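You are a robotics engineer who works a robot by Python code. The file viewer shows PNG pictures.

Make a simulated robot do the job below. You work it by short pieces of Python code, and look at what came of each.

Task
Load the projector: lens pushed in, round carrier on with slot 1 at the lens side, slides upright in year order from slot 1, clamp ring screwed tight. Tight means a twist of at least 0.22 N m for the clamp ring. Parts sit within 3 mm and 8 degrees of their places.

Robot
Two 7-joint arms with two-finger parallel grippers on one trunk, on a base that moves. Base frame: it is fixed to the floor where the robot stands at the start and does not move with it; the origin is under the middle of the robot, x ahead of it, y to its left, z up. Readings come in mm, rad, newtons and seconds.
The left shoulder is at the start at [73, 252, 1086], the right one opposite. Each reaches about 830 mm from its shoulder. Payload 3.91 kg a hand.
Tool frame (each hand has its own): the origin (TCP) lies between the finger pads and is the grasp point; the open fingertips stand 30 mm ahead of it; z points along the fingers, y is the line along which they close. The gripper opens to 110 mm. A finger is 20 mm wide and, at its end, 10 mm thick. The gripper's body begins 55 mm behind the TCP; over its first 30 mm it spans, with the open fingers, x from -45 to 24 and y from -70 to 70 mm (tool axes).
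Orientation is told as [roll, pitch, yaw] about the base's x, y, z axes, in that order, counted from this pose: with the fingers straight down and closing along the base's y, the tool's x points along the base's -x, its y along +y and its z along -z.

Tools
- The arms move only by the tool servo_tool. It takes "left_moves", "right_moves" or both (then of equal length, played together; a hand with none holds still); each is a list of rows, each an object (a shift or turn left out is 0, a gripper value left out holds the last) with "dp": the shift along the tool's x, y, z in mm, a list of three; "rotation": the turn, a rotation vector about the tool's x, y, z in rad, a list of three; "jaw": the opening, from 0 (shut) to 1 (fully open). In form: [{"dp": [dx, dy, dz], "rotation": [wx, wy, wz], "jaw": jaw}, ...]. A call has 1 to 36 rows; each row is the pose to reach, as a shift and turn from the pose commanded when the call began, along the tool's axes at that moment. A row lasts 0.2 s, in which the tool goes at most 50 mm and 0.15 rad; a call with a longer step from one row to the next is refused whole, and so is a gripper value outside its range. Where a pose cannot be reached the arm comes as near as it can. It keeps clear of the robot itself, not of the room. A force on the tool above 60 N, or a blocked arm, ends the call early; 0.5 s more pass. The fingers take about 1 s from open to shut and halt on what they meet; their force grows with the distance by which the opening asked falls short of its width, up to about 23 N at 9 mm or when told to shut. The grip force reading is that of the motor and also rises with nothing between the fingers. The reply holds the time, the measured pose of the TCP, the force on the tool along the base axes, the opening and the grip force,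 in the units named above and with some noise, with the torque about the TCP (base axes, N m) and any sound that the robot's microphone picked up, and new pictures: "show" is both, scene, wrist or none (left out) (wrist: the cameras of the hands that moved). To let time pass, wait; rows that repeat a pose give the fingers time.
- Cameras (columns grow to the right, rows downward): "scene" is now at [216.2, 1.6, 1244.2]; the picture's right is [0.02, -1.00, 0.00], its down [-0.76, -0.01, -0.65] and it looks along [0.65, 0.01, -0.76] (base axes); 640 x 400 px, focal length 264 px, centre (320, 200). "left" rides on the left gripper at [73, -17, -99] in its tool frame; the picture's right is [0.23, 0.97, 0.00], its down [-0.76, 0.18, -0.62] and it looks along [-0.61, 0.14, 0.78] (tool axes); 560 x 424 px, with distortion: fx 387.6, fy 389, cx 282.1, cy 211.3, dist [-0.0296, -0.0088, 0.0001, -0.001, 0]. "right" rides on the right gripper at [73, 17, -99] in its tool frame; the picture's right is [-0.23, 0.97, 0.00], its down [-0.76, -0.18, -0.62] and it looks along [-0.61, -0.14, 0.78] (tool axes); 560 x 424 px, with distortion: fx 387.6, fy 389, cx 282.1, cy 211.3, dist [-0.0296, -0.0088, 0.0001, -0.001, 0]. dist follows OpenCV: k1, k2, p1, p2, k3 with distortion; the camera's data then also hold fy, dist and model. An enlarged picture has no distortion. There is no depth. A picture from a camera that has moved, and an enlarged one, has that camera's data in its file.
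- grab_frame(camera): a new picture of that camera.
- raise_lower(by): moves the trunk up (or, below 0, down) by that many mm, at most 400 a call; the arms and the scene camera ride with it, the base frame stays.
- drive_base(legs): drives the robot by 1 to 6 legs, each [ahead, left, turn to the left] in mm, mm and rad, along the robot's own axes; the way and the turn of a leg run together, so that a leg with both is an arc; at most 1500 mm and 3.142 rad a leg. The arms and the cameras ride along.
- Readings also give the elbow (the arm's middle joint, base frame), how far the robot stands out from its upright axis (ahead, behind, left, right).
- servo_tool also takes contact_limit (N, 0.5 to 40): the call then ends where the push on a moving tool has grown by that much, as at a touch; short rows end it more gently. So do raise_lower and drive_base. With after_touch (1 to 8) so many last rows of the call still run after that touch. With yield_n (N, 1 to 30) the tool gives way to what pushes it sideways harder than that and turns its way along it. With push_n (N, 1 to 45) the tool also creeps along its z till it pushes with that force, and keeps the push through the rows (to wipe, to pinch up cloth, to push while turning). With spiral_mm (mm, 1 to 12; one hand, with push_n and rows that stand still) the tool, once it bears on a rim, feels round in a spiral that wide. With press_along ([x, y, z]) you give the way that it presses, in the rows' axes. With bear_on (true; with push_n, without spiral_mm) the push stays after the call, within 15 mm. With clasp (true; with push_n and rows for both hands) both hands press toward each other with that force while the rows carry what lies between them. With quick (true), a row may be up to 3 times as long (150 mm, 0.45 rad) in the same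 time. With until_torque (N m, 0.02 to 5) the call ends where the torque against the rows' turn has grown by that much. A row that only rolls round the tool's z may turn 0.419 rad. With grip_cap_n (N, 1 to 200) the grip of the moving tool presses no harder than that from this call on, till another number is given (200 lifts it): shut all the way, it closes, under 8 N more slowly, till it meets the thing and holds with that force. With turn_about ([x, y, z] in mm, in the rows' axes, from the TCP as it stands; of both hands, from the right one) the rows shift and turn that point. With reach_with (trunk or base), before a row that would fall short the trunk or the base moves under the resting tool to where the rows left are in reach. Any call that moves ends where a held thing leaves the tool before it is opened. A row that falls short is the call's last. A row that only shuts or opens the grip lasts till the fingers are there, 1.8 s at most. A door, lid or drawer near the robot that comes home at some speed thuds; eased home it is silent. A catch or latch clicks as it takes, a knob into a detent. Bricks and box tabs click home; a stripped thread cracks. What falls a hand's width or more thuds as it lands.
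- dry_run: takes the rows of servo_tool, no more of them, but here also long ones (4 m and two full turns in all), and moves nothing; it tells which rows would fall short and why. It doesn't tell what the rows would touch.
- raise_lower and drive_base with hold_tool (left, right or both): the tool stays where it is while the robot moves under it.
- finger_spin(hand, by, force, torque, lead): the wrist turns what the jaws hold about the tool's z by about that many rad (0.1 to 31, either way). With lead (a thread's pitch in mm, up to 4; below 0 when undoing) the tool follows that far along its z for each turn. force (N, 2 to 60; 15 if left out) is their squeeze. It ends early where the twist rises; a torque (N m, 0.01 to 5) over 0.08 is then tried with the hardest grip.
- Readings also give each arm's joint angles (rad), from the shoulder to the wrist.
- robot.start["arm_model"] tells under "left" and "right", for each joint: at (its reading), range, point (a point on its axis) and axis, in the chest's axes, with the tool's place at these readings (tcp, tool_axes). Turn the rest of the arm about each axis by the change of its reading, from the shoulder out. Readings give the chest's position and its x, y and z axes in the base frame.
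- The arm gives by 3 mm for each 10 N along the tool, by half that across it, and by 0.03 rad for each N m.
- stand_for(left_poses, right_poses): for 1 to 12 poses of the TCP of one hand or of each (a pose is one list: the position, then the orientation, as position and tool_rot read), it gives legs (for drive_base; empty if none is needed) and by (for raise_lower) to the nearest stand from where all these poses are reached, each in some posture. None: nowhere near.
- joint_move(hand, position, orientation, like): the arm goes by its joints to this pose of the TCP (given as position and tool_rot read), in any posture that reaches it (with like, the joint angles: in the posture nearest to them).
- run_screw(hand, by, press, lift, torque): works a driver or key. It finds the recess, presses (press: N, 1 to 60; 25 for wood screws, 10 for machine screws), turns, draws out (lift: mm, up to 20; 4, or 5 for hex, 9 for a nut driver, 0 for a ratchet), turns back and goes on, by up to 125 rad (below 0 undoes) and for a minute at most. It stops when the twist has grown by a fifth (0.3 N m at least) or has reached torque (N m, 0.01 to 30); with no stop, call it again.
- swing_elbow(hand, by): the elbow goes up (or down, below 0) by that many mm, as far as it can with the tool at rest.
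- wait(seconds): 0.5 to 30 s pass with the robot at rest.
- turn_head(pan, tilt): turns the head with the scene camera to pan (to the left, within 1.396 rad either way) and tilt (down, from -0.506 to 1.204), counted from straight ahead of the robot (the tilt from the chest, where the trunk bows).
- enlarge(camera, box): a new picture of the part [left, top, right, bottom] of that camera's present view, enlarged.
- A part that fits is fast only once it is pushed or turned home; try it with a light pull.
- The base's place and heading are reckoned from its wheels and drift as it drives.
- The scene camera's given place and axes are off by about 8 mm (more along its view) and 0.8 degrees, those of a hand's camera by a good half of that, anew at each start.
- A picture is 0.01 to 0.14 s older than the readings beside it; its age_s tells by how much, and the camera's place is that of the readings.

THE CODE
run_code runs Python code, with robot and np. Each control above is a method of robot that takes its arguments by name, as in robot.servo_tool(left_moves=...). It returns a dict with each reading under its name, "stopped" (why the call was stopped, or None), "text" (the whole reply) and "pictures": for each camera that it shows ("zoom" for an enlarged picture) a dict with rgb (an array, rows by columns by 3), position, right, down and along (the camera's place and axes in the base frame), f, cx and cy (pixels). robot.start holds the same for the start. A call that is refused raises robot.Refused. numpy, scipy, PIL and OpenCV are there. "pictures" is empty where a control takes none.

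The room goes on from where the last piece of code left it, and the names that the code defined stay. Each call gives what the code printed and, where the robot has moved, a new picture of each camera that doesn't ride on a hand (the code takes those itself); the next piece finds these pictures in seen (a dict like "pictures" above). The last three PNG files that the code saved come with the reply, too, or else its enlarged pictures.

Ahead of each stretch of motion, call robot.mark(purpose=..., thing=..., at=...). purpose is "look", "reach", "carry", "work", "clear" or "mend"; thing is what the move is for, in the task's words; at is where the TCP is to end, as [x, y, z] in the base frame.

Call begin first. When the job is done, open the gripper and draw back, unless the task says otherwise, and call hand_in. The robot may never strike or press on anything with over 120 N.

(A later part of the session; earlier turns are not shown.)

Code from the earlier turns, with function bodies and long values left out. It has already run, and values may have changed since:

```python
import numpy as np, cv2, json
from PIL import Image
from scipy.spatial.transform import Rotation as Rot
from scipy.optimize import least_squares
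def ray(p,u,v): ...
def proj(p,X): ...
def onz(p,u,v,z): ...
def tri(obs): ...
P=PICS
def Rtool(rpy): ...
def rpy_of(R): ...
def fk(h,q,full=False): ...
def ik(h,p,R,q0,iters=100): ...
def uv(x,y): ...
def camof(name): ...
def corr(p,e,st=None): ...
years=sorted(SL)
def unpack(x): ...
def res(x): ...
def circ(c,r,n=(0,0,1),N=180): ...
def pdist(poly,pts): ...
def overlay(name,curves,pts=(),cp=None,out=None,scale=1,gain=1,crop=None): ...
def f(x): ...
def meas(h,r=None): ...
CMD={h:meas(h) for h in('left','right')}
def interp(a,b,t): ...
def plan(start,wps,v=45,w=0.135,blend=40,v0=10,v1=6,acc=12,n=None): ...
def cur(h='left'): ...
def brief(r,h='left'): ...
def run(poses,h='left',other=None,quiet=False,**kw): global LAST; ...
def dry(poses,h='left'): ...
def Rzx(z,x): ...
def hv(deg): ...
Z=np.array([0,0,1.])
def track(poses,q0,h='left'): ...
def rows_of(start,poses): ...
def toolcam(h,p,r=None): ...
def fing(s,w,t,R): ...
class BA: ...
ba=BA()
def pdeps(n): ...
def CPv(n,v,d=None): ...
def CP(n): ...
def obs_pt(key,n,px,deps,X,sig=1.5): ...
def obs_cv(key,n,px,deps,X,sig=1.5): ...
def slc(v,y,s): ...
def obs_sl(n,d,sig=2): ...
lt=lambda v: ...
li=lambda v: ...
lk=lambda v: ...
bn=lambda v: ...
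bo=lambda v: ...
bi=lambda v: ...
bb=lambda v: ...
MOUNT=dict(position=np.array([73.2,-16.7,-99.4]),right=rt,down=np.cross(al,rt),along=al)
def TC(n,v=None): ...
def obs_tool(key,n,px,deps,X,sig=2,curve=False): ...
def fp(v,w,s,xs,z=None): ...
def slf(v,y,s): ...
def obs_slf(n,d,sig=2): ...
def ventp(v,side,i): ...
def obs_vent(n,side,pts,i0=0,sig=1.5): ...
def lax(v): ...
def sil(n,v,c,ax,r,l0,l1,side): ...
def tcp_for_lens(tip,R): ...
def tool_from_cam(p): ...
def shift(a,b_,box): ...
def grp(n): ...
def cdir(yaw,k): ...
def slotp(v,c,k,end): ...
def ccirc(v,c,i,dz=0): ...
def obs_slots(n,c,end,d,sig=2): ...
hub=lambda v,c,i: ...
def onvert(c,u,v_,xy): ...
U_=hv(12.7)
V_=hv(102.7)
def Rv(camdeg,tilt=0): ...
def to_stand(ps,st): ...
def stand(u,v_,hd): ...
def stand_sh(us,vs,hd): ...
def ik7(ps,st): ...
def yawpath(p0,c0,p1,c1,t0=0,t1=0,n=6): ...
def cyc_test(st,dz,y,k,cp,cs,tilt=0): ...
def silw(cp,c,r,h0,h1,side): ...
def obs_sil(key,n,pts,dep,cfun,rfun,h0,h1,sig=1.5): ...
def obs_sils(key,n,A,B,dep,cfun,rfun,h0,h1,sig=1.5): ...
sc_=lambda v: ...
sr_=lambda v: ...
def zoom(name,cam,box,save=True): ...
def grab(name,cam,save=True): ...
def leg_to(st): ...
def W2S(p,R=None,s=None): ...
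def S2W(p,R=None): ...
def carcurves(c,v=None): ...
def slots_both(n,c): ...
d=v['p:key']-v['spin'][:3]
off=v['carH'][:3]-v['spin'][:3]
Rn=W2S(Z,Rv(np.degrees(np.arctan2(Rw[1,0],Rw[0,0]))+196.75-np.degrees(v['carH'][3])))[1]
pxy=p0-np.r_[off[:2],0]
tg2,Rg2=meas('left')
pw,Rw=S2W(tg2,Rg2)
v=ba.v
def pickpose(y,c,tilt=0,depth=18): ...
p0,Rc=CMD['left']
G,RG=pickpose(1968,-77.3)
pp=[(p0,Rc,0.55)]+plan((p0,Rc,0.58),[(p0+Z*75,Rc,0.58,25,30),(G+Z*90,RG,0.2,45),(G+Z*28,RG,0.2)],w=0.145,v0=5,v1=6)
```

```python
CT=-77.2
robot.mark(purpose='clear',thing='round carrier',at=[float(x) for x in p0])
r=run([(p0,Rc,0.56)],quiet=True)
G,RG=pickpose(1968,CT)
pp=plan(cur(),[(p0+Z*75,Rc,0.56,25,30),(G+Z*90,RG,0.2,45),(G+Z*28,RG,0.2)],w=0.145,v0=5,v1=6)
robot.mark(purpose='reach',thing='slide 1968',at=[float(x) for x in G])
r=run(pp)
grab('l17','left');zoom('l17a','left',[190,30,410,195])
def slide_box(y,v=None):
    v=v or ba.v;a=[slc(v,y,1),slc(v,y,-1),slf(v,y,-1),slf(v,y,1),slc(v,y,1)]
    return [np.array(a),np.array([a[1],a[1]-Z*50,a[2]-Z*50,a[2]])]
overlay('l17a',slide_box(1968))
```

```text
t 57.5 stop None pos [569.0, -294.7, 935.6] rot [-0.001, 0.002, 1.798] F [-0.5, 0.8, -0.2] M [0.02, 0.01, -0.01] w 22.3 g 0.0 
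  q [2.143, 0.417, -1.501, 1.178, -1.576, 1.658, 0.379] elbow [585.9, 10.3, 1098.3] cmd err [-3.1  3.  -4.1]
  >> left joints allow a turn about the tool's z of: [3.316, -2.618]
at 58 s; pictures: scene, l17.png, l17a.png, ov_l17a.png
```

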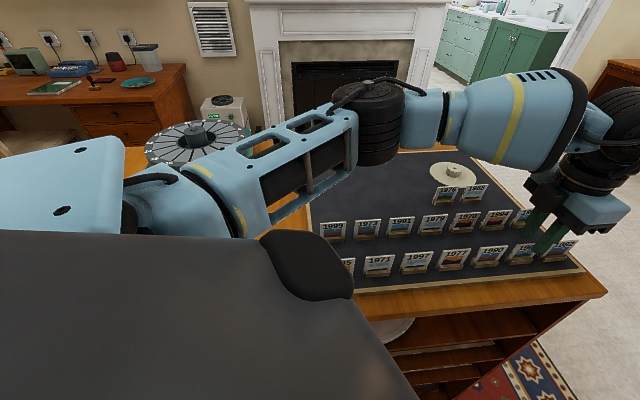

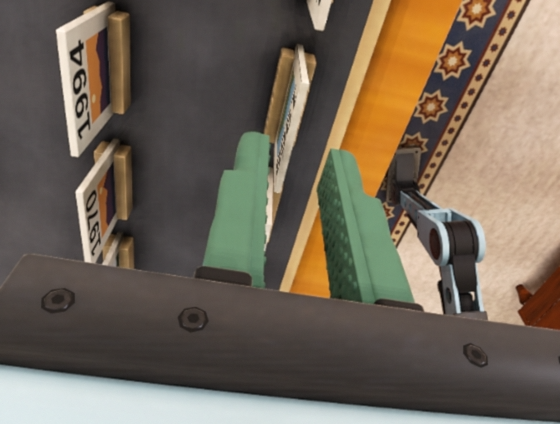

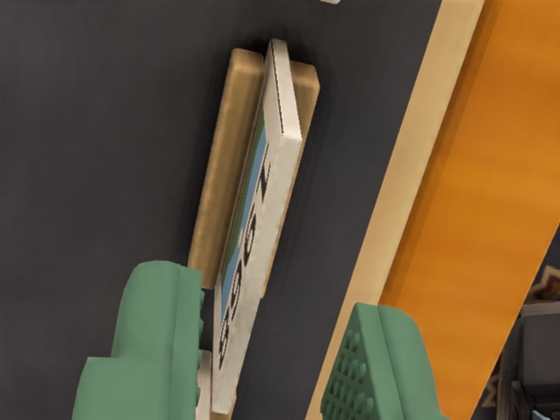

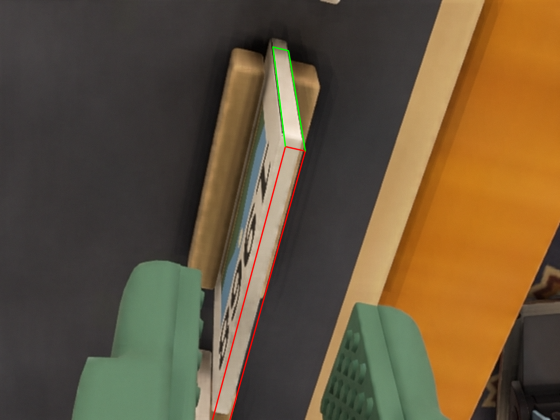

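```python
from scipy.ndimage import map_coordinates,gaussian_filter
def chan(n,kind):
    im=P[n]['rgb'].astype(np.float32)
    return gaussian_filter(im[...,2] if kind=='b' else im.mean(2),0.7)
def find_edges(img,cp,A,B,inside,N,rng,pol,minc=8):
    """points on 3D segment A-B; search along the picture normal; pol=+1: inside is brighter"""
    out=[];T=np.linspace(0,1,N);X=A+np.outer(T,B-A);q=proj(cp,X);qa,qb,qi=proj(cp,[A,B,(A+B)/2+inside])
    d=(qb-qa)/np.linalg.norm(qb-qa);nn=np.array([-d[1],d[0]])
    if nn@(qi-(qa+qb)/2)<0:nn=-nn
    s=np.arange(-rng,rng+.01,.5);H,Wd=img.shape
    for qq in q:
        if not(3<qq[0]<Wd-4 and 3<qq[1]<H-4):continue
        pts=qq[None,None]+s[None,:,None]*nn+np.array([-1.5,0,1.5])[:,None,None]*d
        pr=map_coordinates(img,[pts[...,1],pts[...,0]],order=1,mode='nearest').mean(0)
        g=pol*(pr[4:]-pr[:-4]);i=np.argmax(g*(1-.25*(s[2:-2]/rng)**2))
        if g[i]<minc or i in(0,len(g)-1):continue
        den=g[i-1]-2*g[i]+g[i+1];fr=np.clip(.5*(g[i-1]-g[i+1])/den,-1,1) if den<0 else 0
        out.append(qq+nn*(s[i+2]+.5*fr))
    return np.array(out).reshape(-1,2)
def fit_edges(img,cp,model,x0,sig,rngs=(14,7,4),mean=None,psig=1.0):
    x=np.array(x0,float);mean=x.copy() if mean is None else np.array(mean,float);sig=np.array(sig,float)
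    for rng in rngs:
        E=[find_edges(img,cp,A,B,ins,N,rng,pol) for A,B,ins,N,pol in model(x)]
        def f(x):
            r=[(x-mean)/sig]
            for e,(A,B,ins,N,pol) in zip(E,model(x)):
                if len(e):
                    qa,qb=proj(cp,[A,B]);d=(qb-qa)/np.linalg.norm(qb-qa);z=(e-qa)@np.array([-d[1],d[0]])/psig
                    r.append(np.sign(z)*np.sqrt(2*np.log1p(z*z/2)))
            return np.concatenate(r)
        s=least_squares(f,x,x_scale=sig);x=s.x
    sd=np.sqrt(np.diag(np.linalg.inv(s.jac.T@s.jac)))
    return x,sd,E,np.sqrt(np.mean(s.fun[len(x):]**2))
# slide frame: origin top centre, X toward the camera end, Y tool y, Z down
def slide_frame(x,R0_):return x[:3],R0_@Rot.from_rotvec(x[3:6]).as_matrix()
def slide_model(R0_,held=False):
    def m(x):
        o,R=slide_frame(x,R0_);f=lambda *a:o+R@np.array(a,float);X,Y,Z_=R.T
        L=[(f(25,1.5,2),f(25,1.5,48),-Y,14,1),(f(23,1.5,0),f(13 if held else -23,1.5,0),-Y,5 if held else 14,1),
           (f(25,-1,50),f(25,1,50),-Z_,4,1),(f(22,-1.5,50),f(23.5,-1.5,50),Y,0,1)]
        L.append((f(-25,-1,0),f(-25,1,0),X,4,1))
        return [l for l in L if l[3]]
    return m
def slide_curves(x,R0_):
    o,R=slide_frame(x,R0_);g=lambda a:o+np.array(a,float)@R.T
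    return [g([(25,-1.5,0),(25,1.5,0),(-25,1.5,0),(-25,-1.5,0),(25,-1.5,0)]),g([(25,-1.5,0),(25,-1.5,50),(25,1.5,50),(25,1.5,0)]),g([(25,-1.5,50),(-25,-1.5,50)])]
def draw(n,cp,curves,E=(),crop=None,scale=1,out=None,gain=1):
    im=cv2.resize(np.clip(P[n]['rgb']*float(gain),0,255).astype(np.uint8),None,fx=scale,fy=scale,interpolation=cv2.INTER_CUBIC);im0=im.copy()
    for c in curves:
        q=(proj(cp,c)+.5)*scale-.5;cv2.polylines(im,[np.round(np.clip(q,-1e5,1e5)*16).astype(np.int32)],False,(255,0,0),1,cv2.LINE_AA,4)
    im=(im*.6+im0*.4).astype(np.uint8)
    for e in E:
        for q in e:q=(q+.5)*scale-.5;cv2.circle(im,(int(round(q[0])),int(round(q[1]))),1,(0,255,0),-1)
    if crop:im=im[int(crop[1]*scale):int(crop[3]*scale),int(crop[0]*scale):int(crop[2]*scale)]
    if out:Image.fromarray(im).save(out)
    return im
t,R=meas('left');Gt=G-Z*12
R0_=R.T@RG;x0=np.r_[R.T@(Gt-t),0,0,0];print(x0)
x,sd,E,rms=fit_edges(chan('l17a','b'),TC('l17a'),slide_model(R0_),x0,[3,3,3,.02,.004,.02],(18,8,4));print(x,sd,rms,[len(e) for e in E])
draw('l17a',TC('l17a'),slide_curves(x,R0_),E,(180,20,350,420),2,'d.png');
```

```text
[ 3.577 -2.254 35.934  0.     0.     0.   ]
[ 4.822 -3.276 32.644  0.004  0.004 -0.004] [0.678 0.37  2.406 0.003 0.004 0.004] 0.7694047043825029 [14, 14, 4, 0]
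at 58 s; pictures: d.png
```

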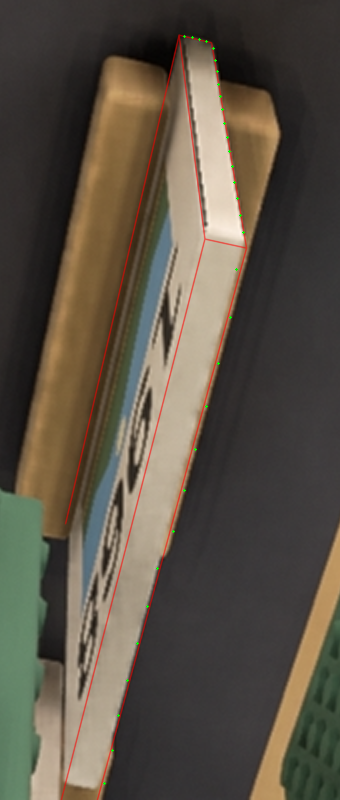

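```python
zoom('l17b','left',[175,30,415,210],False)
x,sd,E,rms=fit_edges(chan('l17b','b'),TC('l17b'),slide_model(R0_),x0,[3,3,1.5,.02,.004,.02],(16,8,4));print(x,sd,rms,[len(e) for e in E])
draw('l17b',TC('l17b'),slide_curves(x,R0_),E,(190,20,360,400),2,'d.png');
```

```text
[ 3.696 -2.672 37.655  0.003  0.002 -0.009] [0.241 0.085 0.374 0.003 0.003 0.003] 0.6327102909988377 [14, 14, 4, 4]
at 58 s; pictures: d.png
```

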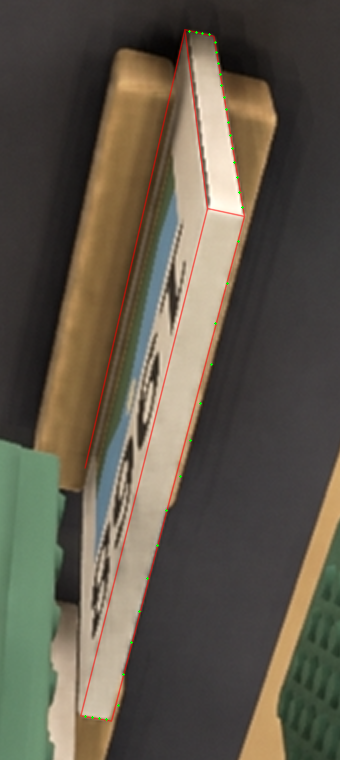

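```python
LOG=[]
def logpose():LOG.append([CMD['left'][0].copy(),CMD['left'][1].copy(),*meas('left')])
def rebase(n=12,show=True):
    """fit the rigid offset between my chain of commands and the robot's, and take it out"""
    L=LOG[-n:];c=np.mean([l[0] for l in L],0)
    def f(x):
        Q=Rot.from_rotvec(x[3:]).as_matrix()
        return np.concatenate([np.r_[(Q@(l[0]-c)+c+x[:3]-l[2])/1.0,Rot.from_matrix(l[3]@(Q@l[1]).T).as_rotvec()/.003] for l in L])
    s=least_squares(f,np.zeros(6));x=s.x;Q=Rot.from_rotvec(x[3:]).as_matrix()
    for l in LOG:l[0]=Q@(l[0]-c)+c+x[:3];l[1]=Q@l[1]
    CMD['left']=(Q@(CMD['left'][0]-c)+c+x[:3],Q@CMD['left'][1])
    if show:print('rebase',x[:3].round(1),x[3:].round(4),'res',s.fun.reshape(-1,6)[-2:,:3].round(1).tolist())
LOG.append([p0.copy(),Rc.copy(),p0.copy(),Rc.copy()]);logpose();rebase()
t,R=meas('left');tgt=CMD['left'][0]+R@np.array([x[0],x[1],37-12]);print(tgt,G)
pp=plan(cur(),[(tgt+Z*17,RG,0.2,5),(tgt,RG,0.13)],v=12,v0=5,v1=4)
r=run(pp+[(tgt,RG,0.0)]);logpose()
zoom('l18a','left',[175,30,415,210])
R0_=meas('left')[1].T@RG
xh,sd,E,rms=fit_edges(chan('l18a','b'),TC('l18a'),slide_model(R0_,True),[0,0,12,0,0,0],[2,1,1,.02,.004,.005],(16,8,4));print(xh,sd,rms,[len(e) for e in E])
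draw('l18a',TC('l18a'),slide_curves(xh,R0_),E,(150,60,400,420),1.5,'d.png');
```

```text
rebase [-1.5  1.5 -2. ] [ 0.003 -0.002 -0.003] res [[-0.4, 1.1, -1.0], [0.4, -1.1, 1.0]]
[ 572.902 -298.892  911.609] [ 572.053 -297.74   911.675]
t 59.0 stop None pos [571.2, -298.7, 912.1] rot [0.001, 0.002, 1.798] F [-0.3, -0.6, 0.5] M [-0.01, 0.02, 0.01] w 2.4 g 23.1 
  q [2.107, 0.41, -1.513, 1.154, -1.595, 1.621, 0.361] elbow [583.9, 13.3, 1086.5] cmd err [-1.7  0.2  0.5]
  >> left joints allow a turn about the tool's z of: [3.316, -2.618]
[ 0.419 -0.109 11.974 -0.002  0.001  0.   ] [0.357 0.212 0.894 0.003 0.003 0.005] 0.12201499835232563 [14, 5, 3, 0]
at 59 s; pictures: scene, l18a.png, d.png
```

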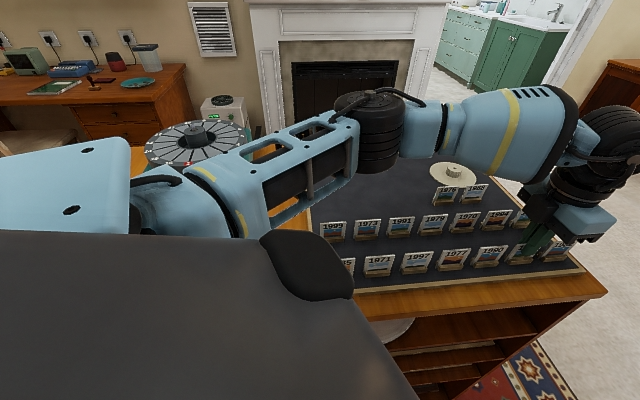

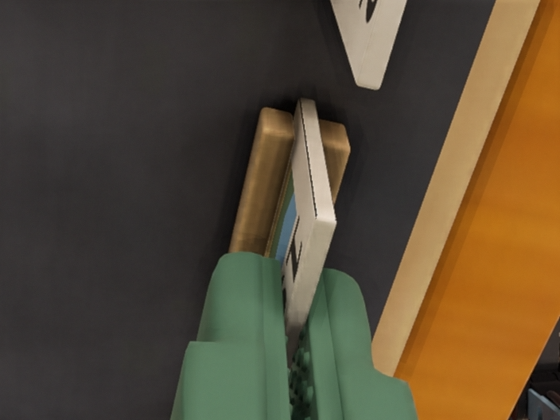

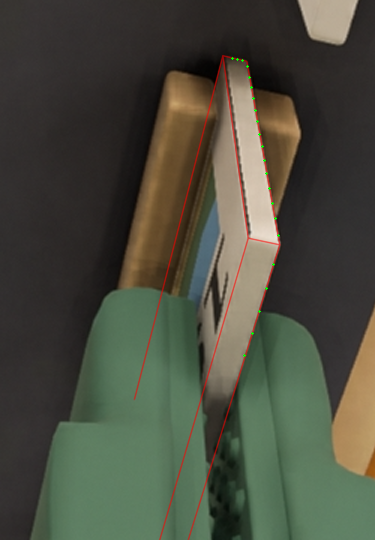

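```python
def held_geom(xh,R0_):
    o,R=slide_frame(xh,R0_);return o+R@np.array([0,0,50.]),R
def placepose(k,c,HB,HR,h):
    cr=ba.v['car'];ctr=cr[:3]+cdir(cr[3],k)*74.5+Z*h
    ph=np.degrees(cr[3])+22.5*(k-1);c=ph+180*np.round((c-ph)/180)
    p,Rs=W2S(ctr,Rv(c));R=Rs@HR.T
    return p-R@HB,R
def clearance(poses,pts,skip0=0,skip1=0):
    worst=1e9;cr=ba.v['car']
    for i,ps in enumerate(poses[skip0:len(poses)-skip1]):
        for q in pts:
            X=S2W(ps[0]+ps[1]@np.array(q,float));rr=np.linalg.norm(X[:2]-cr[:2]);u,w_=X@U_,X@V_
            top=850
            if 470<u<680 and -530<w_<-40:top=901
            if rr<190:top=915
            if rr<128:top=942
            if rr<110:top=967
            if rr<20:top=982
            worst=min(worst,X[2]-top)
    return round(worst,1)
def turn_wps(pa_,ca,Ra,pb_,Rb,dyaw,zmid,jaw,frac=.55):
    Rm=Rot.from_euler('z',np.radians(dyaw*frac)).as_matrix()@interp((pa_,Ra,0),(pa_,Rot.from_euler('z',-np.radians(dyaw)).as_matrix()@Rb,0),frac)[1]
    pm=pa_+(pb_-pa_)*frac;pm[2]=zmid
    return (pm,Rm,jaw,120)
def yaw_of(R):return np.degrees(np.arctan2(R[1,0],R[0,0]))
def carry_path(k,c,HB,HR,h=5):
    Pl,RP=placepose(k,c,HB,HR,h);p0,Rc=CMD['left']
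    dyaw=(yaw_of(RP)-yaw_of(Rc)+180)%360-180
    A=p0+Z*80;B=Pl+Z*50
    W=[(A,Rc,0,28,30),turn_wps(A,0,Rc,B,RP,dyaw,B[2]+8,0),(B,RP,0,24),(Pl,RP,0,0,18)]
    return plan(cur(),W,w=0.145,v=48,v0=5,v1=3),Pl,RP
HB,HR=held_geom(xh,R0_)
pp,Pl,RP=carry_path(1,-163,HB,HR);print(len(pp),Pl,dry(pp)['text'],clearance(pp,[HB+HR@[25,0,0],HB-HR@[25,0,0]],4,4))
robot.mark(purpose='carry',thing='slide 1968',at=[float(a) for a in Pl-Z*32])
r=run(pp+[pp[-1]]);logpose()
zoom('l19a','left',[150,0,450,225]);zoom('l19b','left',[255,45,375,135])
```

```text
22 [ 703.074  387.488 1008.105] left hand would fall short: row 13, 14, 15, 16, 17, 18, 19, 20, 21, 22 (row 13: joint 1, 6 at its end (1 is at the shoulder); short by 28.0 mm and 0.052 rad; another posture of the arm reaches the last pose; with reach_with the robot looks for a place from which the rows are in reach) 30.1
t 62.7 stop None pos [651.6, 99.4, 1059.0] rot [-0.005, 0.005, 0.917] F [-0.4, -0.2, -0.1] M [-0.01, 0.0, 0.0] w 2.4 g 23.2 
  q [2.29, 1.546, -1.241, 2.04, -1.314, 2.021, -0.709] elbow [607.0, 373.0, 1107.8] cmd err [ -51.5 -288.1   50.9]
  >> left hand out of reach, approached as far as the arm can: row 13 (row 13: joint 1, 6 at its end (1 is at the shoulder); short by 25.0 mm and 0.052 rad) | left joints allow a turn about the tool's z of: [2.269, -3.665]
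at 63 s; pictures: scene, l19a.png, l19b.png
```

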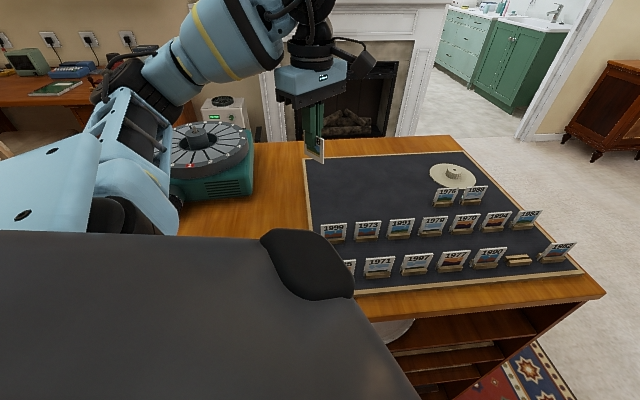

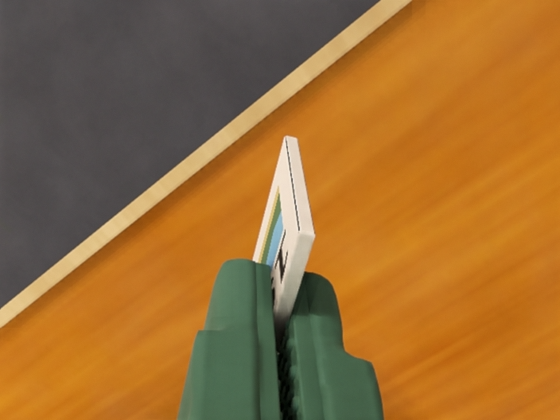

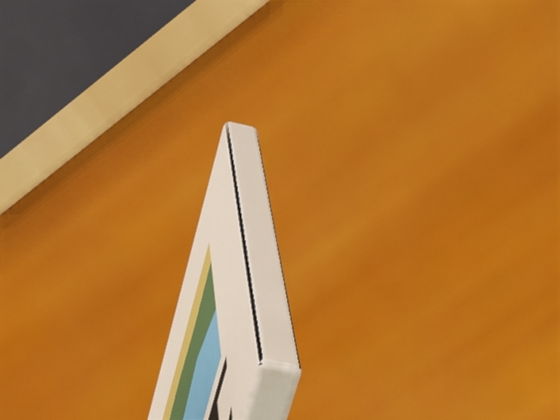

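```python
LOG.pop()
robot.mark(purpose='mend',thing='slide 1968',at=[float(a) for a in meas('left')[0]])
r=robot.raise_lower(by=80,hold_tool='left');LAST=r;brief(r);print(r['chest position'],r['chest axes'],r['trunk travel left (down, up)'],r['robot x, y, heading'])
for h in('left','right'):CMD[h]=meas(h)
LOG.clear();logpose()
def ok(poses):
    t=dry(poses[:36])['text']
    if 'every row is in reach' not in t:raise RuntimeError(t)
p0,Rc=CMD['left'];B=Pl+Z*45
pp=plan(cur(),[(B,RP,0,30),(Pl,RP,0,0,18)],w=0.145,v=48,v0=8,v1=3);print(len(pp),dry(pp)['text'])
```

```text
t 64.7 stop None pos [650.4, 100.6, 1056.7] rot [-0.005, 0.005, 0.917] F [0.3, -0.3, 0.2] M [0.01, -0.04, 0.0] w 2.4 g 22.7 
  q [2.138, 1.587, -1.491, 2.084, -1.45, 1.78, -0.752] elbow [590.6, 395.1, 1178.6] cmd err [ -52.7 -286.9   48.6]
[86.7, 97.2, 1181.4] [[0.5257, -0.7549, -0.3923], [0.8206, 0.5715, 0.0], [0.2242, -0.3219, 0.9199]] [-434.0, 80.0] [65.1, 124.8, -0.962]
11 every row is in reach
at 65 s; pictures: scene
```

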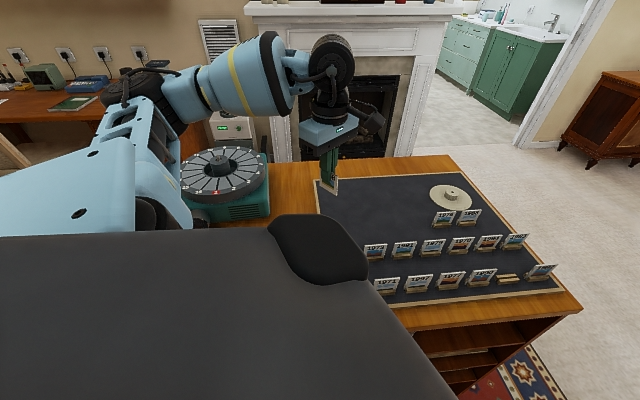

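```python
robot.mark(purpose='carry',thing='slide 1968',at=[float(a) for a in Pl-Z*32])
ok(pp);print(clearance(pp,[HB+HR@[25,0,0],HB-HR@[25,0,0]],0,4))
r=run(pp+[pp[-1]]);logpose()
zoom('l19a','left',[150,0,450,225]);zoom('l19b','left',[255,45,375,135])
```

```text
24.7
t 67.3 stop None pos [703.5, 387.9, 1008.9] rot [0.004, 0.001, 0.291] F [-0.2, 0.0, -0.7] M [0.01, 0.03, -0.05] w 2.4 g 22.4 
  q [1.913, 2.231, -1.473, 1.862, -1.524, 1.611, -2.255] elbow [433.2, 534.1, 1189.4] cmd err [0.4 0.4 0.8]
  >> left joints allow a turn about the tool's z of: [0.698, -5.236]
at 67 s; pictures: scene, l19a.png, l19b.png
```

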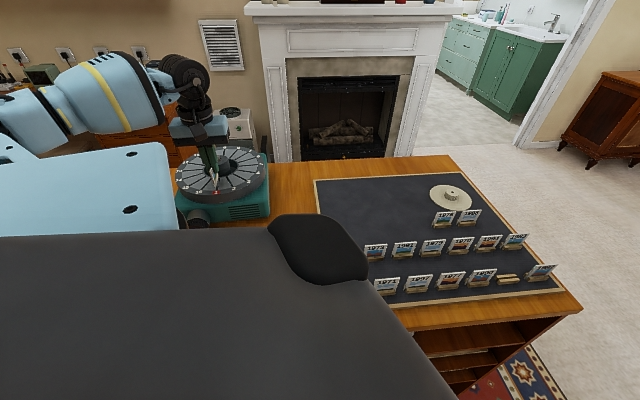

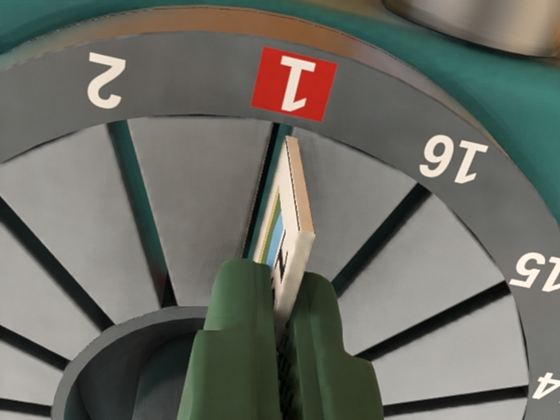

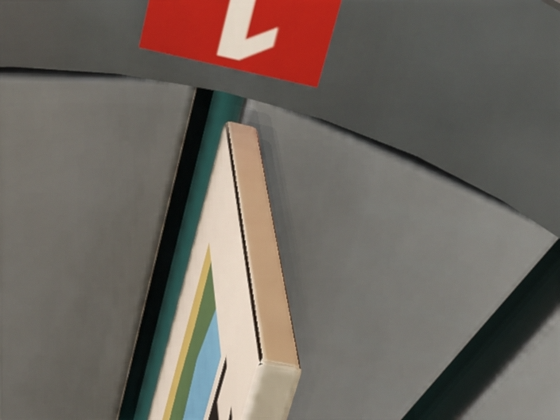

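```python
FILLED=[]
def box_pts(o,R,xs,ys,zs):return np.array([o+R@np.array([a,b_,c_],float) for a in xs for b_ in ys for c_ in zs])
def car_frame(x,Rc0):return x[:3],Rc0@Rot.from_rotvec([x[4],x[5],x[3]]).as_matrix()
def occl_mask(n,cp,o,Rc_,xh,Rh0,w):
    m=np.zeros(P[n]['rgb'].shape[:2],np.uint8);I=np.eye(3);sets=[box_pts(np.zeros(3),I,(-11,11),(-w/2-11,w/2+11),(5,31)),box_pts(np.zeros(3),I,(-13,13),(-w/2-17,w/2+17),(-50,12))]
    if xh is not None:
        oh,Rh=slide_frame(xh,Rh0);sets.append(box_pts(oh,Rh,(-25.5,25.5),(-2,2),(0,50.5)))
    for k in FILLED:
        Rk=Rc_@Rot.from_euler('z',(k-1)*np.pi/8).as_matrix();sets.append(box_pts(o,Rk,(48,101),(-3,3),(0,25)))
    sets.append(np.concatenate([circ(np.zeros(3)+Z*z,25,N=16)@Rc_.T+o for z in(0,27)]))
    for s in sets:cv2.fillConvexPoly(m,cv2.convexHull(np.clip(proj(cp,s),-5000,5000).astype(np.int32)),1)
    return cv2.dilate(m,np.ones((9,9),np.uint8))
def car_model(Rc0,ks):
    ri,ro,Ro=48.95,100.04,117.9
    def m(x):
        o,R=car_frame(x,Rc0);L=[]
        for k in ks:
            Rk=R@Rot.from_euler('z',(k-1)*np.pi/8).as_matrix();f=lambda a,b_:o+Rk@np.array([a,b_,0.]);X,Y,_=Rk.T
            L+=[(f(ri+3,x[6]),f(ro-3,x[6]),Y,10,1),(f(ri+3,-x[6]),f(ro-3,-x[6]),-Y,10,1),(f(ro,-1.2),f(ro,1.2),X,3,1),(f(ri,-1.2),f(ri,1.2),-X,3,1)]
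        return L
    return m
MASK=[None];_fe=find_edges
def find_edges(img,cp,A,B,inside,N,rng,pol,minc=8):
    e=_fe(img,cp,A,B,inside,N,rng,pol,minc)
    if MASK[0] is not None and len(e):
        i=np.clip(np.round(e).astype(int),0,np.array(MASK[0].shape[::-1])-1);e=e[MASK[0][i[:,1],i[:,0]]==0]
    return e
def fit_car(n,k,xh,Rh0,show=True):
    t,R=meas('left');cr=ba.v['car'];pc,Rc_=W2S(cr[:3],Rot.from_euler('z',cr[3]).as_matrix())
    o0=R.T@(pc-t);Rc0=R.T@Rc_;cp=TC(n);ks=[(k-1+d)%16+1 for d in range(-4,5)]
    MASK[0]=occl_mask(n,cp,o0,Rc0,xh,Rh0,LAST['left_gripper_width'])
    im=gaussian_filter(P[n]['rgb'][...,0].astype(np.float32),.7)
    x,sd,E,rms=fit_edges(im,cp,car_model(Rc0,ks),np.r_[o0,0,0,0,2.4],[3,3,3,.02,.003,.003,.3],(14,6,3));MASK[0]=None
    o,Rf=car_frame(x,Rc0);Rk=Rf@Rot.from_euler('z',(k-1)*np.pi/8).as_matrix();sc=o+Rk@[74.5,0,0]
    HB,HR=held_geom(xh,Rh0);off=Rk.T@(HB-sc);rel=Rk.T@HR
    yaw=np.arctan(rel[1,0]/rel[0,0]);pitch=np.arctan(rel[2,0]/rel[0,0])
    print('car fit d',(x[:3]-o0).round(2),x[3:].round(4),'rms %.2f n %d'%(rms,sum(map(len,E))),'sd',sd[:3].round(2),'| slide-slot (rad,tan,up)',off.round(2),'yaw %.4f pitch %.4f'%(yaw,pitch))
    cs=[]
    for kk in ks:
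        Q=Rf@Rot.from_euler('z',(kk-1)*np.pi/8).as_matrix();cs.append(o+np.array([(48.95,x[6],0),(100.04,x[6],0),(100.04,-x[6],0),(48.95,-x[6],0),(48.95,x[6],0)])@Q.T)
    if show:draw(n,cp,cs+slide_curves(xh,Rh0),E,out='d.png')
    return off,yaw,pitch,R@Rk
Rh0=R0_.copy()
off,yw,pt_,RK=fit_car('l19a',1,xh,Rh0)
draw('l19b',TC('l19b'),slide_curves(xh,Rh0),out='d2.png');
```

```text
car fit d [-0.53 -0.3   0.62] [ 0.008 -0.001 -0.001  2.429] rms 0.29 n 123 sd [0.1  0.08 0.14] | slide-slot (rad,tan,up) [-0.02 -1.5   6.36] yaw -0.0081 pitch -0.0012
at 67 s; pictures: d.png, d2.png
```

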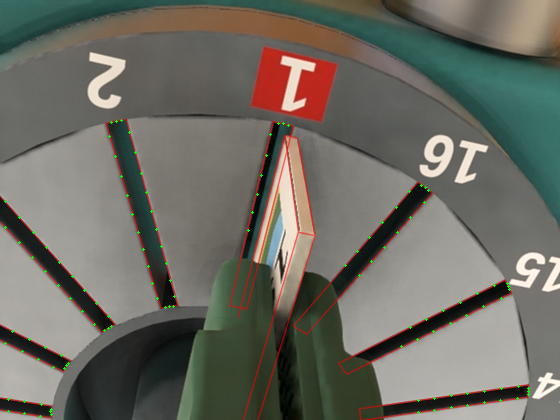

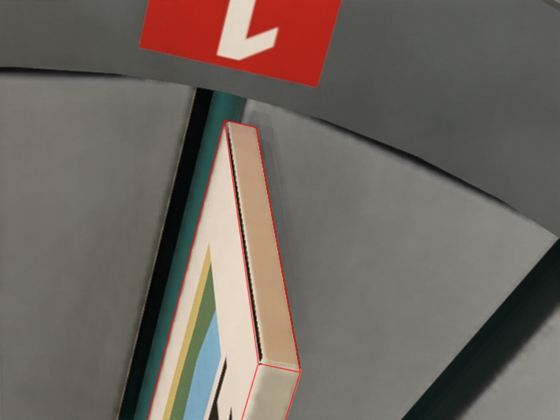

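```python
def insert(off,yw,RK,HB,depth=31.5,lim=3.0):
    p0,Rc=CMD['left'];b0=p0+Rc@HB
    Rn=Rot.from_euler('z',-yw).as_matrix()@Rc;b1=b0-RK@np.r_[off[:2],0]-Z*off[2]
    hs=[max(off[2]-2,3),2.2,.5,-2,-6,-11,-16,-21,-25,-28,-30,-depth]
    pp=[(b1+Z*h-Rn@HB,Rn,0) for h in hs];ok(pp)
    z0=meas('left')[0][2]
    r=run(pp,contact_limit=lim);d=z0-meas('left')[0][2]-off[2];print('depth %.1f'%d)
    return r,d,pp
r,d,pp=insert(off,yw,RK,HB)
zoom('l20a','left',[150,0,450,225])
```

```text
t 70.1 stop stopped in row 11 (left hand): the force on the tool changed by as much as was asked; the commanded pose now lies on the row's line, as far along as the tool got pos [703.4, 385.1, 978.4] rot [0.0, 0.0, 0.295] F [-0.3, 0.4, -0.2] M [0.0, 0.01, 0.02] w 2.4 g 23.5 
  q [1.908, 2.227, -1.567, 1.864, -1.546, 1.511, -2.248] elbow [435.6, 532.3, 1188.6] cmd err [0. 0. 0.]
  >> left joints allow a turn about the tool's z of: [0.698, -5.236] | stopped in row 11 (left hand): the force on the tool changed by as much as was asked; the commanded pose now lies on the row's line, as far along as the tool got
depth 24.1
at 70 s; pictures: scene, l20a.png
```

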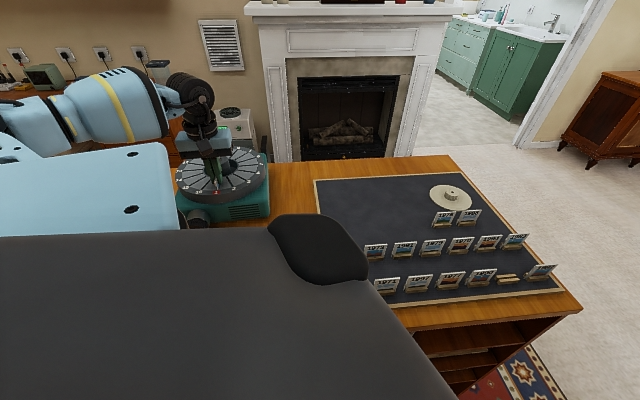

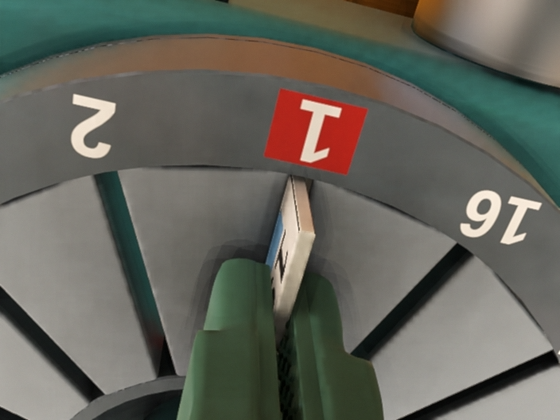

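```python
CMD['left']=(np.r_[pp[-1][0][:2],meas('left')[0][2]-0.8],pp[-1][1]);logpose()
off2,yw2,pt2,RK2=fit_car('l20a',1,xh,Rh0)
print(meas('left')[0],tool_from_cam(P['l20a'])[0],tool_from_cam(P['l19a'])[0])
```

```text
car fit d [ 0.68 -1.34 -1.08] [ 0.006 -0.002 -0.001  2.508] rms 0.28 n 66 sd [0.12 0.13 0.18] | slide-slot (rad,tan,up) [ -0.39   0.53 -25.82] yaw -0.0026 pitch -0.0019
[703.4 385.1 978.4] [705.422 386.093 978.532] [ 704.205  388.273 1009.488]
at 70 s; pictures: d.png
```

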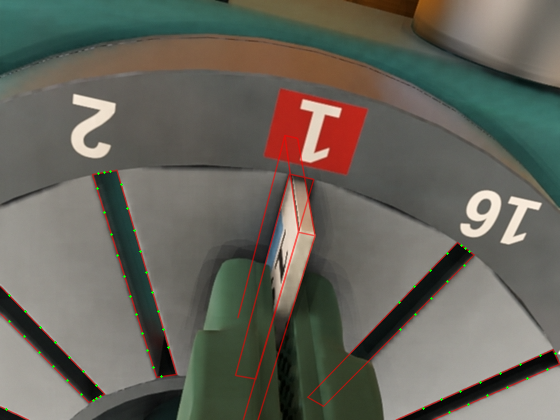

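```python
def fingertips(w=12):return [(a,b_,30) for a in(-10,10) for b_ in(-w/2-10,w/2+10)]
def release(what):
    p0,Rc=CMD['left'];robot.mark(purpose='clear',thing=what,at=[float(a) for a in p0])
    return run([(p0,Rc,0.115)],quiet=True)
def reach_path(y,tilt,start=None):
    p0,Rc=(start or CMD['left'])[:2];depth=18 if tilt==0 else 15.5
    G,RG=pickpose(y,CT,tilt,depth);H=G+Z*(depth+10+abs(tilt)*.15)
    dyaw=(CT-yaw_of(Rc)+180)%360-180
    A=p0+Z*62;B=H+Z*45
    W=[(A,Rc,0.115,26,30),turn_wps(A,0,Rc,B,RG,dyaw,A[2]-5,0.2,.35),(B,RG,0.2,35),(H,RG,0.2)]
    return plan((p0,Rc,0.115),W,w=0.145,v=48,v0=5,v1=6),G,RG,depth
def montage(ims,out='m.png'):
    h=max(i.shape[0] for i in ims);Image.fromarray(np.concatenate([np.pad(i,((0,h-i.shape[0]),(0,4),(0,0))) for i in ims],1)).save(out)
IMS=[]
def fit_slide(n,x0,sig,R0_,held):
    cp=TC(n);x,sd,E,rms=fit_edges(chan(n,'b'),cp,slide_model(R0_,held),x0,sig,(16,8,4))
    print('slide fit',x[:3].round(2),x[3:].round(3),'exp',np.array(x0[:3]).round(1),'rms %.2f'%rms,[len(e) for e in E])
    q=np.concatenate([proj(cp,c) for c in slide_curves(x,R0_)[:2]]);m=int(np.clip(q[:,0].mean(),80,480))
    IMS.append(draw(n,cp,slide_curves(x,R0_),E,(m-75,0,m+75,420)))
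    return x,rms,[len(e) for e in E]
def zoom_on(n,pts,w=240):
    q=dict(P['l17']);q.update(MOUNT);q=proj(corr(q,ba.v['cam:left']),pts);c=(q.min(0)+q.max(0))/2
    hh=max(w*.375,(q[:,1].max()-q[:,1].min())/2+12);ww=hh/.75
    l=np.clip(c[0]-ww,0,560-2*ww);t_=np.clip(c[1]-hh,0,424-2*hh)
    return zoom(n,'left',[l,t_,l+2*ww,t_+2*hh],False)
def hover_pick(y,tilt=0):
    global PK
    rebase(8,False)
    pp,G,RG,depth=reach_path(y,tilt);ok(pp);cl=clearance(pp,fingertips(),3,2);assert cl>8,cl
    robot.mark(purpose='reach',thing='slide %d'%y,at=[float(a) for a in G])
    r=run(pp,quiet=True);assert not r['stopped'];logpose();PK=(y,tilt,G,RG,depth)
    print(y,'rows',len(pp),'cmd err',(meas('left')[0]-CMD['left'][0]).round(1),'elbow',r['left_elbow'],'q',r['left_joint angles'])
def grip_slide():
    global xh,Rh0,HB,HR
    y,tilt,G,RG,depth=PK;t,R=meas('left');top=G+RG[:,2]*30+Z*depth;Rs=W2S(Z,Rv(CT))[1]
    R0_=R.T@Rs;x0=np.r_[R.T@(top-t),0,0,0];n='l%dh'%y
    zoom_on(n,np.concatenate(slide_curves(x0,R0_)[:2]))
    x,rms,cnt=fit_slide(n,x0,[3,3,1.5,.02,.004,.02],R0_,False)
    assert rms<1.0 and cnt[0]>=10 and cnt[1]>=9 and np.abs(x[:3]-x0[:3]).max()<5 and abs(x[5])<.04,'pick fit'
    seen=R@x[:3];seen[2]+=0.6
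    tgt=CMD['left'][0]+seen-(top-G)
    pp=plan(cur(),[(tgt+Z*17,RG,0.2,5),(tgt,RG,0.13)],v=12,v0=5,v1=4)+[(tgt,RG,0.0)];ok(pp)
    r=run(pp,quiet=True);assert not r['stopped'];logpose()
    print('grip w',r['left_gripper_width'],'g',r['left_grasp_force'],'F',r['left_wrist_force'])
    assert 1.5<r['left_gripper_width']<3.6
    Rh0=meas('left')[1].T@Rs;Rh0=Rot.from_rotvec([0,Rot.from_matrix(Rh0).as_rotvec()[1],0]).as_matrix()
    x0=np.r_[RG.T@(top-G),0,0,0];n='l%dg'%y;zoom_on(n,np.concatenate(slide_curves(x0,Rh0)[1:2]))
    xh,rms,cnt=fit_slide(n,x0,[2,.4,1,.02,.004,.005],Rh0,True)
    assert rms<1.0 and cnt[0]>=10 and cnt[2]>=2 and np.abs(xh[:3]-x0[:3]).max()<3,'held fit'
    HB,HR=held_geom(xh,Rh0)
def hover_place(k,c=None):
    global PLC
    y=years[k-1];ph=196.5+22.5*(k-1)
    if c is None:c=(ph+167)%180-167
    rebase(8,False)
    pp,Pl,RP=carry_path(k,c,HB,HR,4.5);ok(pp);cl=clearance(pp,[HB+HR@[25,0,0],HB-HR@[25,0,0]],4,5);assert cl>8,cl
    robot.mark(purpose='carry',thing='slide %d'%y,at=[float(a) for a in Pl-Z*30])
    r=run(pp,quiet=True);assert not r['stopped'];logpose()
    print('slot',k,'rows',len(pp),'cmd err',(meas('left')[0]-CMD['left'][0]).round(1),'elbow',r['left_elbow'],'q',r['left_joint angles'],'w',r['left_gripper_width'])
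    return look_slot(k,'p')
def look_slot(k,tag):
    global PLC
    n='l%d%s'%(years[k-1],tag);zoom_on(n,[HB+HR@[25,0,0],HB+HR@[0,0,0]],300)
    off,yw,pt_,RK=fit_car(n,k,xh,Rh0);PLC=(k,off,yw,RK)
    IMS.append(np.array(Image.open('d.png'))[:,60:500]);return off
release('slide 1968');FILLED.append(1)
IMS.clear()
try:
    hover_pick(1970);grip_slide()
finally:montage(IMS)
```

```text
1970 rows 18 cmd err [0.4 0.2 1.3] elbow [609.1, 94.3, 1120.9] q [1.78, 0.639, -1.361, 1.265, -1.749, 1.611, 0.227]
slide fit [ 0.47  0.5  42.6 ] [ 0.002 -0.    -0.006] exp [-0.1  0.5 41.3] rms 0.17 [14, 14, 4, 4]
grip w 2.0 g 23.2 F [1.3, -0.2, -0.4]
slide fit [ 0.31  0.11 11.76] [ 0.004  0.001 -0.   ] exp [ 0.  0. 12.] rms 0.10 [14, 5, 4, 0]
at 76 s; pictures: scene, m.png
```

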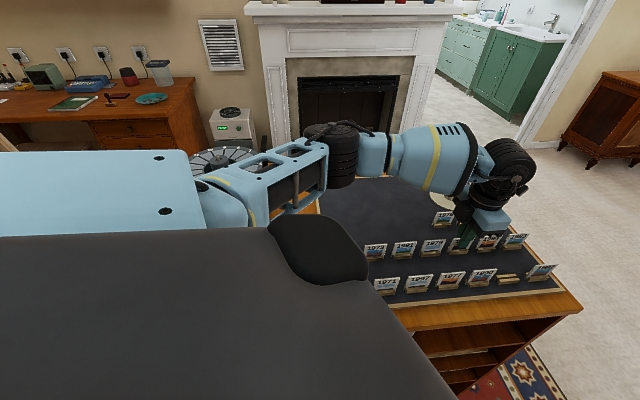

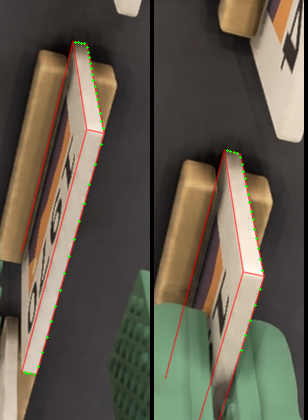

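```python
def put_in(depth=25.3,lim=3.0):
    k,off,yw,RK=PLC;assert np.abs(off[:2]).max()<4 and 1.5<off[2]<10 and abs(yw)<.04,'slot fit'
    p0,Rc=CMD['left'];b0=p0+Rc@HB
    Rn=Rot.from_euler('z',-yw).as_matrix()@Rc;b1=b0-RK@np.r_[off[:2],0]-Z*off[2]
    hs=[max(off[2]-1.5,3),2,0,-3,-7.5,-12,-16.5,-20.5,-23.5,-depth]
    pp=[(b1+Z*h-Rn@HB,Rn,0) for h in hs];ok(pp)
    r=run(pp,contact_limit=lim,quiet=True)
    if r['stopped']:CMD['left']=(np.r_[pp[-1][0][:2],meas('left')[0][2]-0.8],pp[-1][1])
    else:logpose()
    print('F',r['left_wrist_force'],'M',r['left_moment'])
    off=look_slot(k,'i');return off
IMS.clear()
try:
    hover_place(2);o=put_in()
finally:montage(IMS)
```

```text
slot 2 rows 19 cmd err [ 0.6  0.6 -1.6] elbow [455.9, 521.4, 1198.9] q [1.834, 2.157, -1.452, 1.838, -1.492, 1.56, -1.812] w 2.0
car fit d [-0.66  0.04  0.2 ] [ 0.008 -0.003 -0.001  2.469] rms 0.25 n 93 sd [0.13 0.09 0.18] | slide-slot (rad,tan,up) [-0.03 -0.76  3.13] yaw -0.0111 pitch 0.0028
F [-0.1, -0.1, 0.3] M [0.01, 0.02, 0.01]
car fit d [ 0.4  -0.05  0.88] [ 0.008 -0.002 -0.001  2.483] rms 0.23 n 56 sd [0.14 0.12 0.2 ] | slide-slot (rad,tan,up) [ -0.05  -0.64 -24.83] yaw 0.0027 pitch 0.0036
at 83 s; pictures: scene, d.png, m.png
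```

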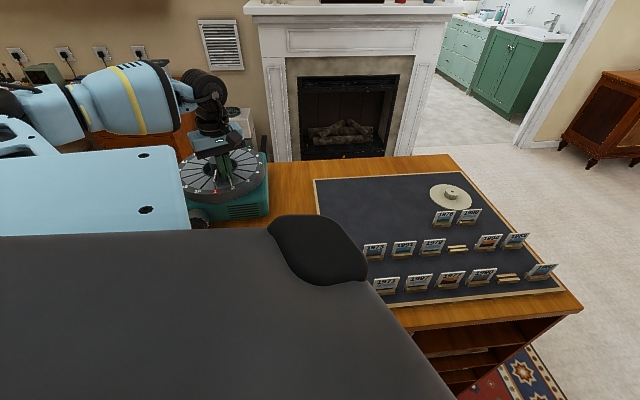

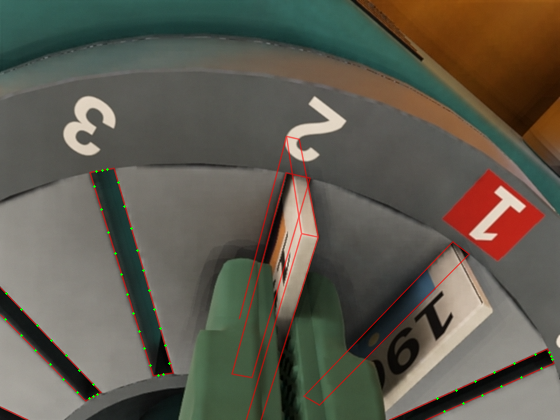

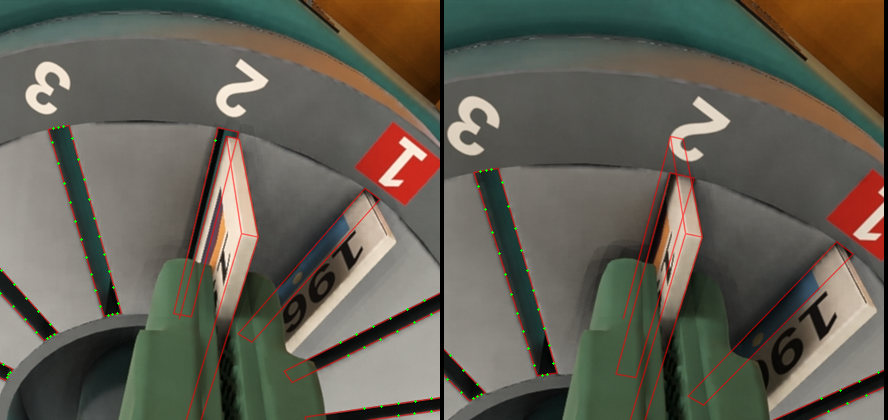

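```python
ba.v['car'][3]+=0.008
_draw=draw;LASTIM=[None]
def draw(n,cp,curves,E=(),crop=None,scale=1,out=None,gain=1):
    LASTIM[0]=_draw(n,cp,curves,E,crop,scale,None if out=='d.png' else out,gain);return LASTIM[0]
def look_slot(k,tag):
    global PLC
    n='l%d%s'%(years[k-1],tag);zoom_on(n,[HB+HR@[25,0,0],HB+HR@[0,0,0]],300)
    off,yw,pt_,RK=fit_car(n,k,xh,Rh0);PLC=(k,off,yw,RK)
    IMS.append(LASTIM[0][:,130:480] if tag=='p' else P[n]['rgb'][:,130:520]);return off
def hover_place(k,c=None):
    y=years[k-1];ph=196.5+22.5*(k-1)
    if c is None:c=(ph+167)%180-167
    rebase(8,False)
    pp,Pl,RP=carry_path(k,c,HB,HR,5.5);ok(pp);cl=clearance(pp,[HB+HR@[25,0,0],HB-HR@[25,0,0]],4,5);assert cl>8,cl
    robot.mark(purpose='carry',thing='slide %d'%y,at=[float(a) for a in Pl-Z*31])
    r=run(pp,quiet=True);assert not r['stopped'];logpose()
    print('slot',k,'rows',len(pp),'cmd err',(meas('left')[0]-CMD['left'][0]).round(1),'elbow',r['left_elbow'],'q',r['left_joint angles'],'w',r['left_gripper_width'])
    return look_slot(k,'p')
def cycle(k,tilt=0,c=None):
    """let go of slide k-1 (seen to be in), fetch slide k and lower it into slot k"""
    IMS.clear()
    try:
        if k-1 not in FILLED:release('slide %d'%years[k-2]);FILLED.append(k-1)
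        hover_pick(years[k-1],tilt);grip_slide();hover_place(k,c);put_in(25.6)
    finally:
        if IMS:montage(IMS)
cycle(3)
```

```text
1971 rows 15 cmd err [-0.8 -0.4 -1. ] elbow [633.5, 250.9, 1123.5] q [1.649, 1.096, -1.354, 2.239, -1.728, 1.607, 0.74]
slide fit [ 0.2  -0.08 41.88] [ 0.003  0.001 -0.003] exp [-0.2 -0.8 39. ] rms 0.21 [14, 14, 4, 4]
grip w 2.2 g 23.1 F [-1.0, -0.2, -0.5]
slide fit [ 0.31  0.26 11.85] [-0.    -0.001  0.001] exp [ 0.  0. 12.] rms 0.12 [14, 5, 4, 0]
slot 3 rows 16 cmd err [0.1 2.  0.4] elbow [481.5, 511.8, 1197.5] q [1.847, 2.073, -1.436, 1.77, -1.508, 1.583, -1.386] w 2.2
car fit d [-0.01  0.31 -0.9 ] [-0.001 -0.    -0.002  2.431] rms 0.29 n 90 sd [0.13 0.08 0.16] | slide-slot (rad,tan,up) [-1.88 -0.7   4.91] yaw 0.0051 pitch -0.0023
t 93.3 stop stopped in row 6 (left hand): the force on the tool changed by as much as was asked; the commanded pose now lies on the row's line, as far along as the tool got pos [740.0, 341.1, 1001.8] rot [0.003, 0.0, 1.083] F [-0.8, 0.2, 0.0] M [0.01, -0.02, 0.01] w 2.2 g 23.3 
  q [1.838, 2.068, -1.45, 1.777, -1.508, 1.56, -1.384] elbow [479.3, 510.9, 1193.9] cmd err [0. 0. 0.]
  >> left joints allow a turn about the tool's z of: [1.571, -4.363] | stopped in row 6 (left hand): the force on the tool changed by as much as was asked; the commanded pose now lies on the row's line, as far along as the tool got
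F [-0.8, 0.2, 0.0] M [0.01, -0.02, 0.01]
car fit d [-0.51  0.07 -0.06] [ 0.    -0.002 -0.002  2.461] rms 0.23 n 59 sd [0.18 0.11 0.23] | slide-slot (rad,tan,up) [ 2.03  1.   -1.28] yaw -0.0048 pitch -0.0004
at 93 s; pictures: scene, m.png
```

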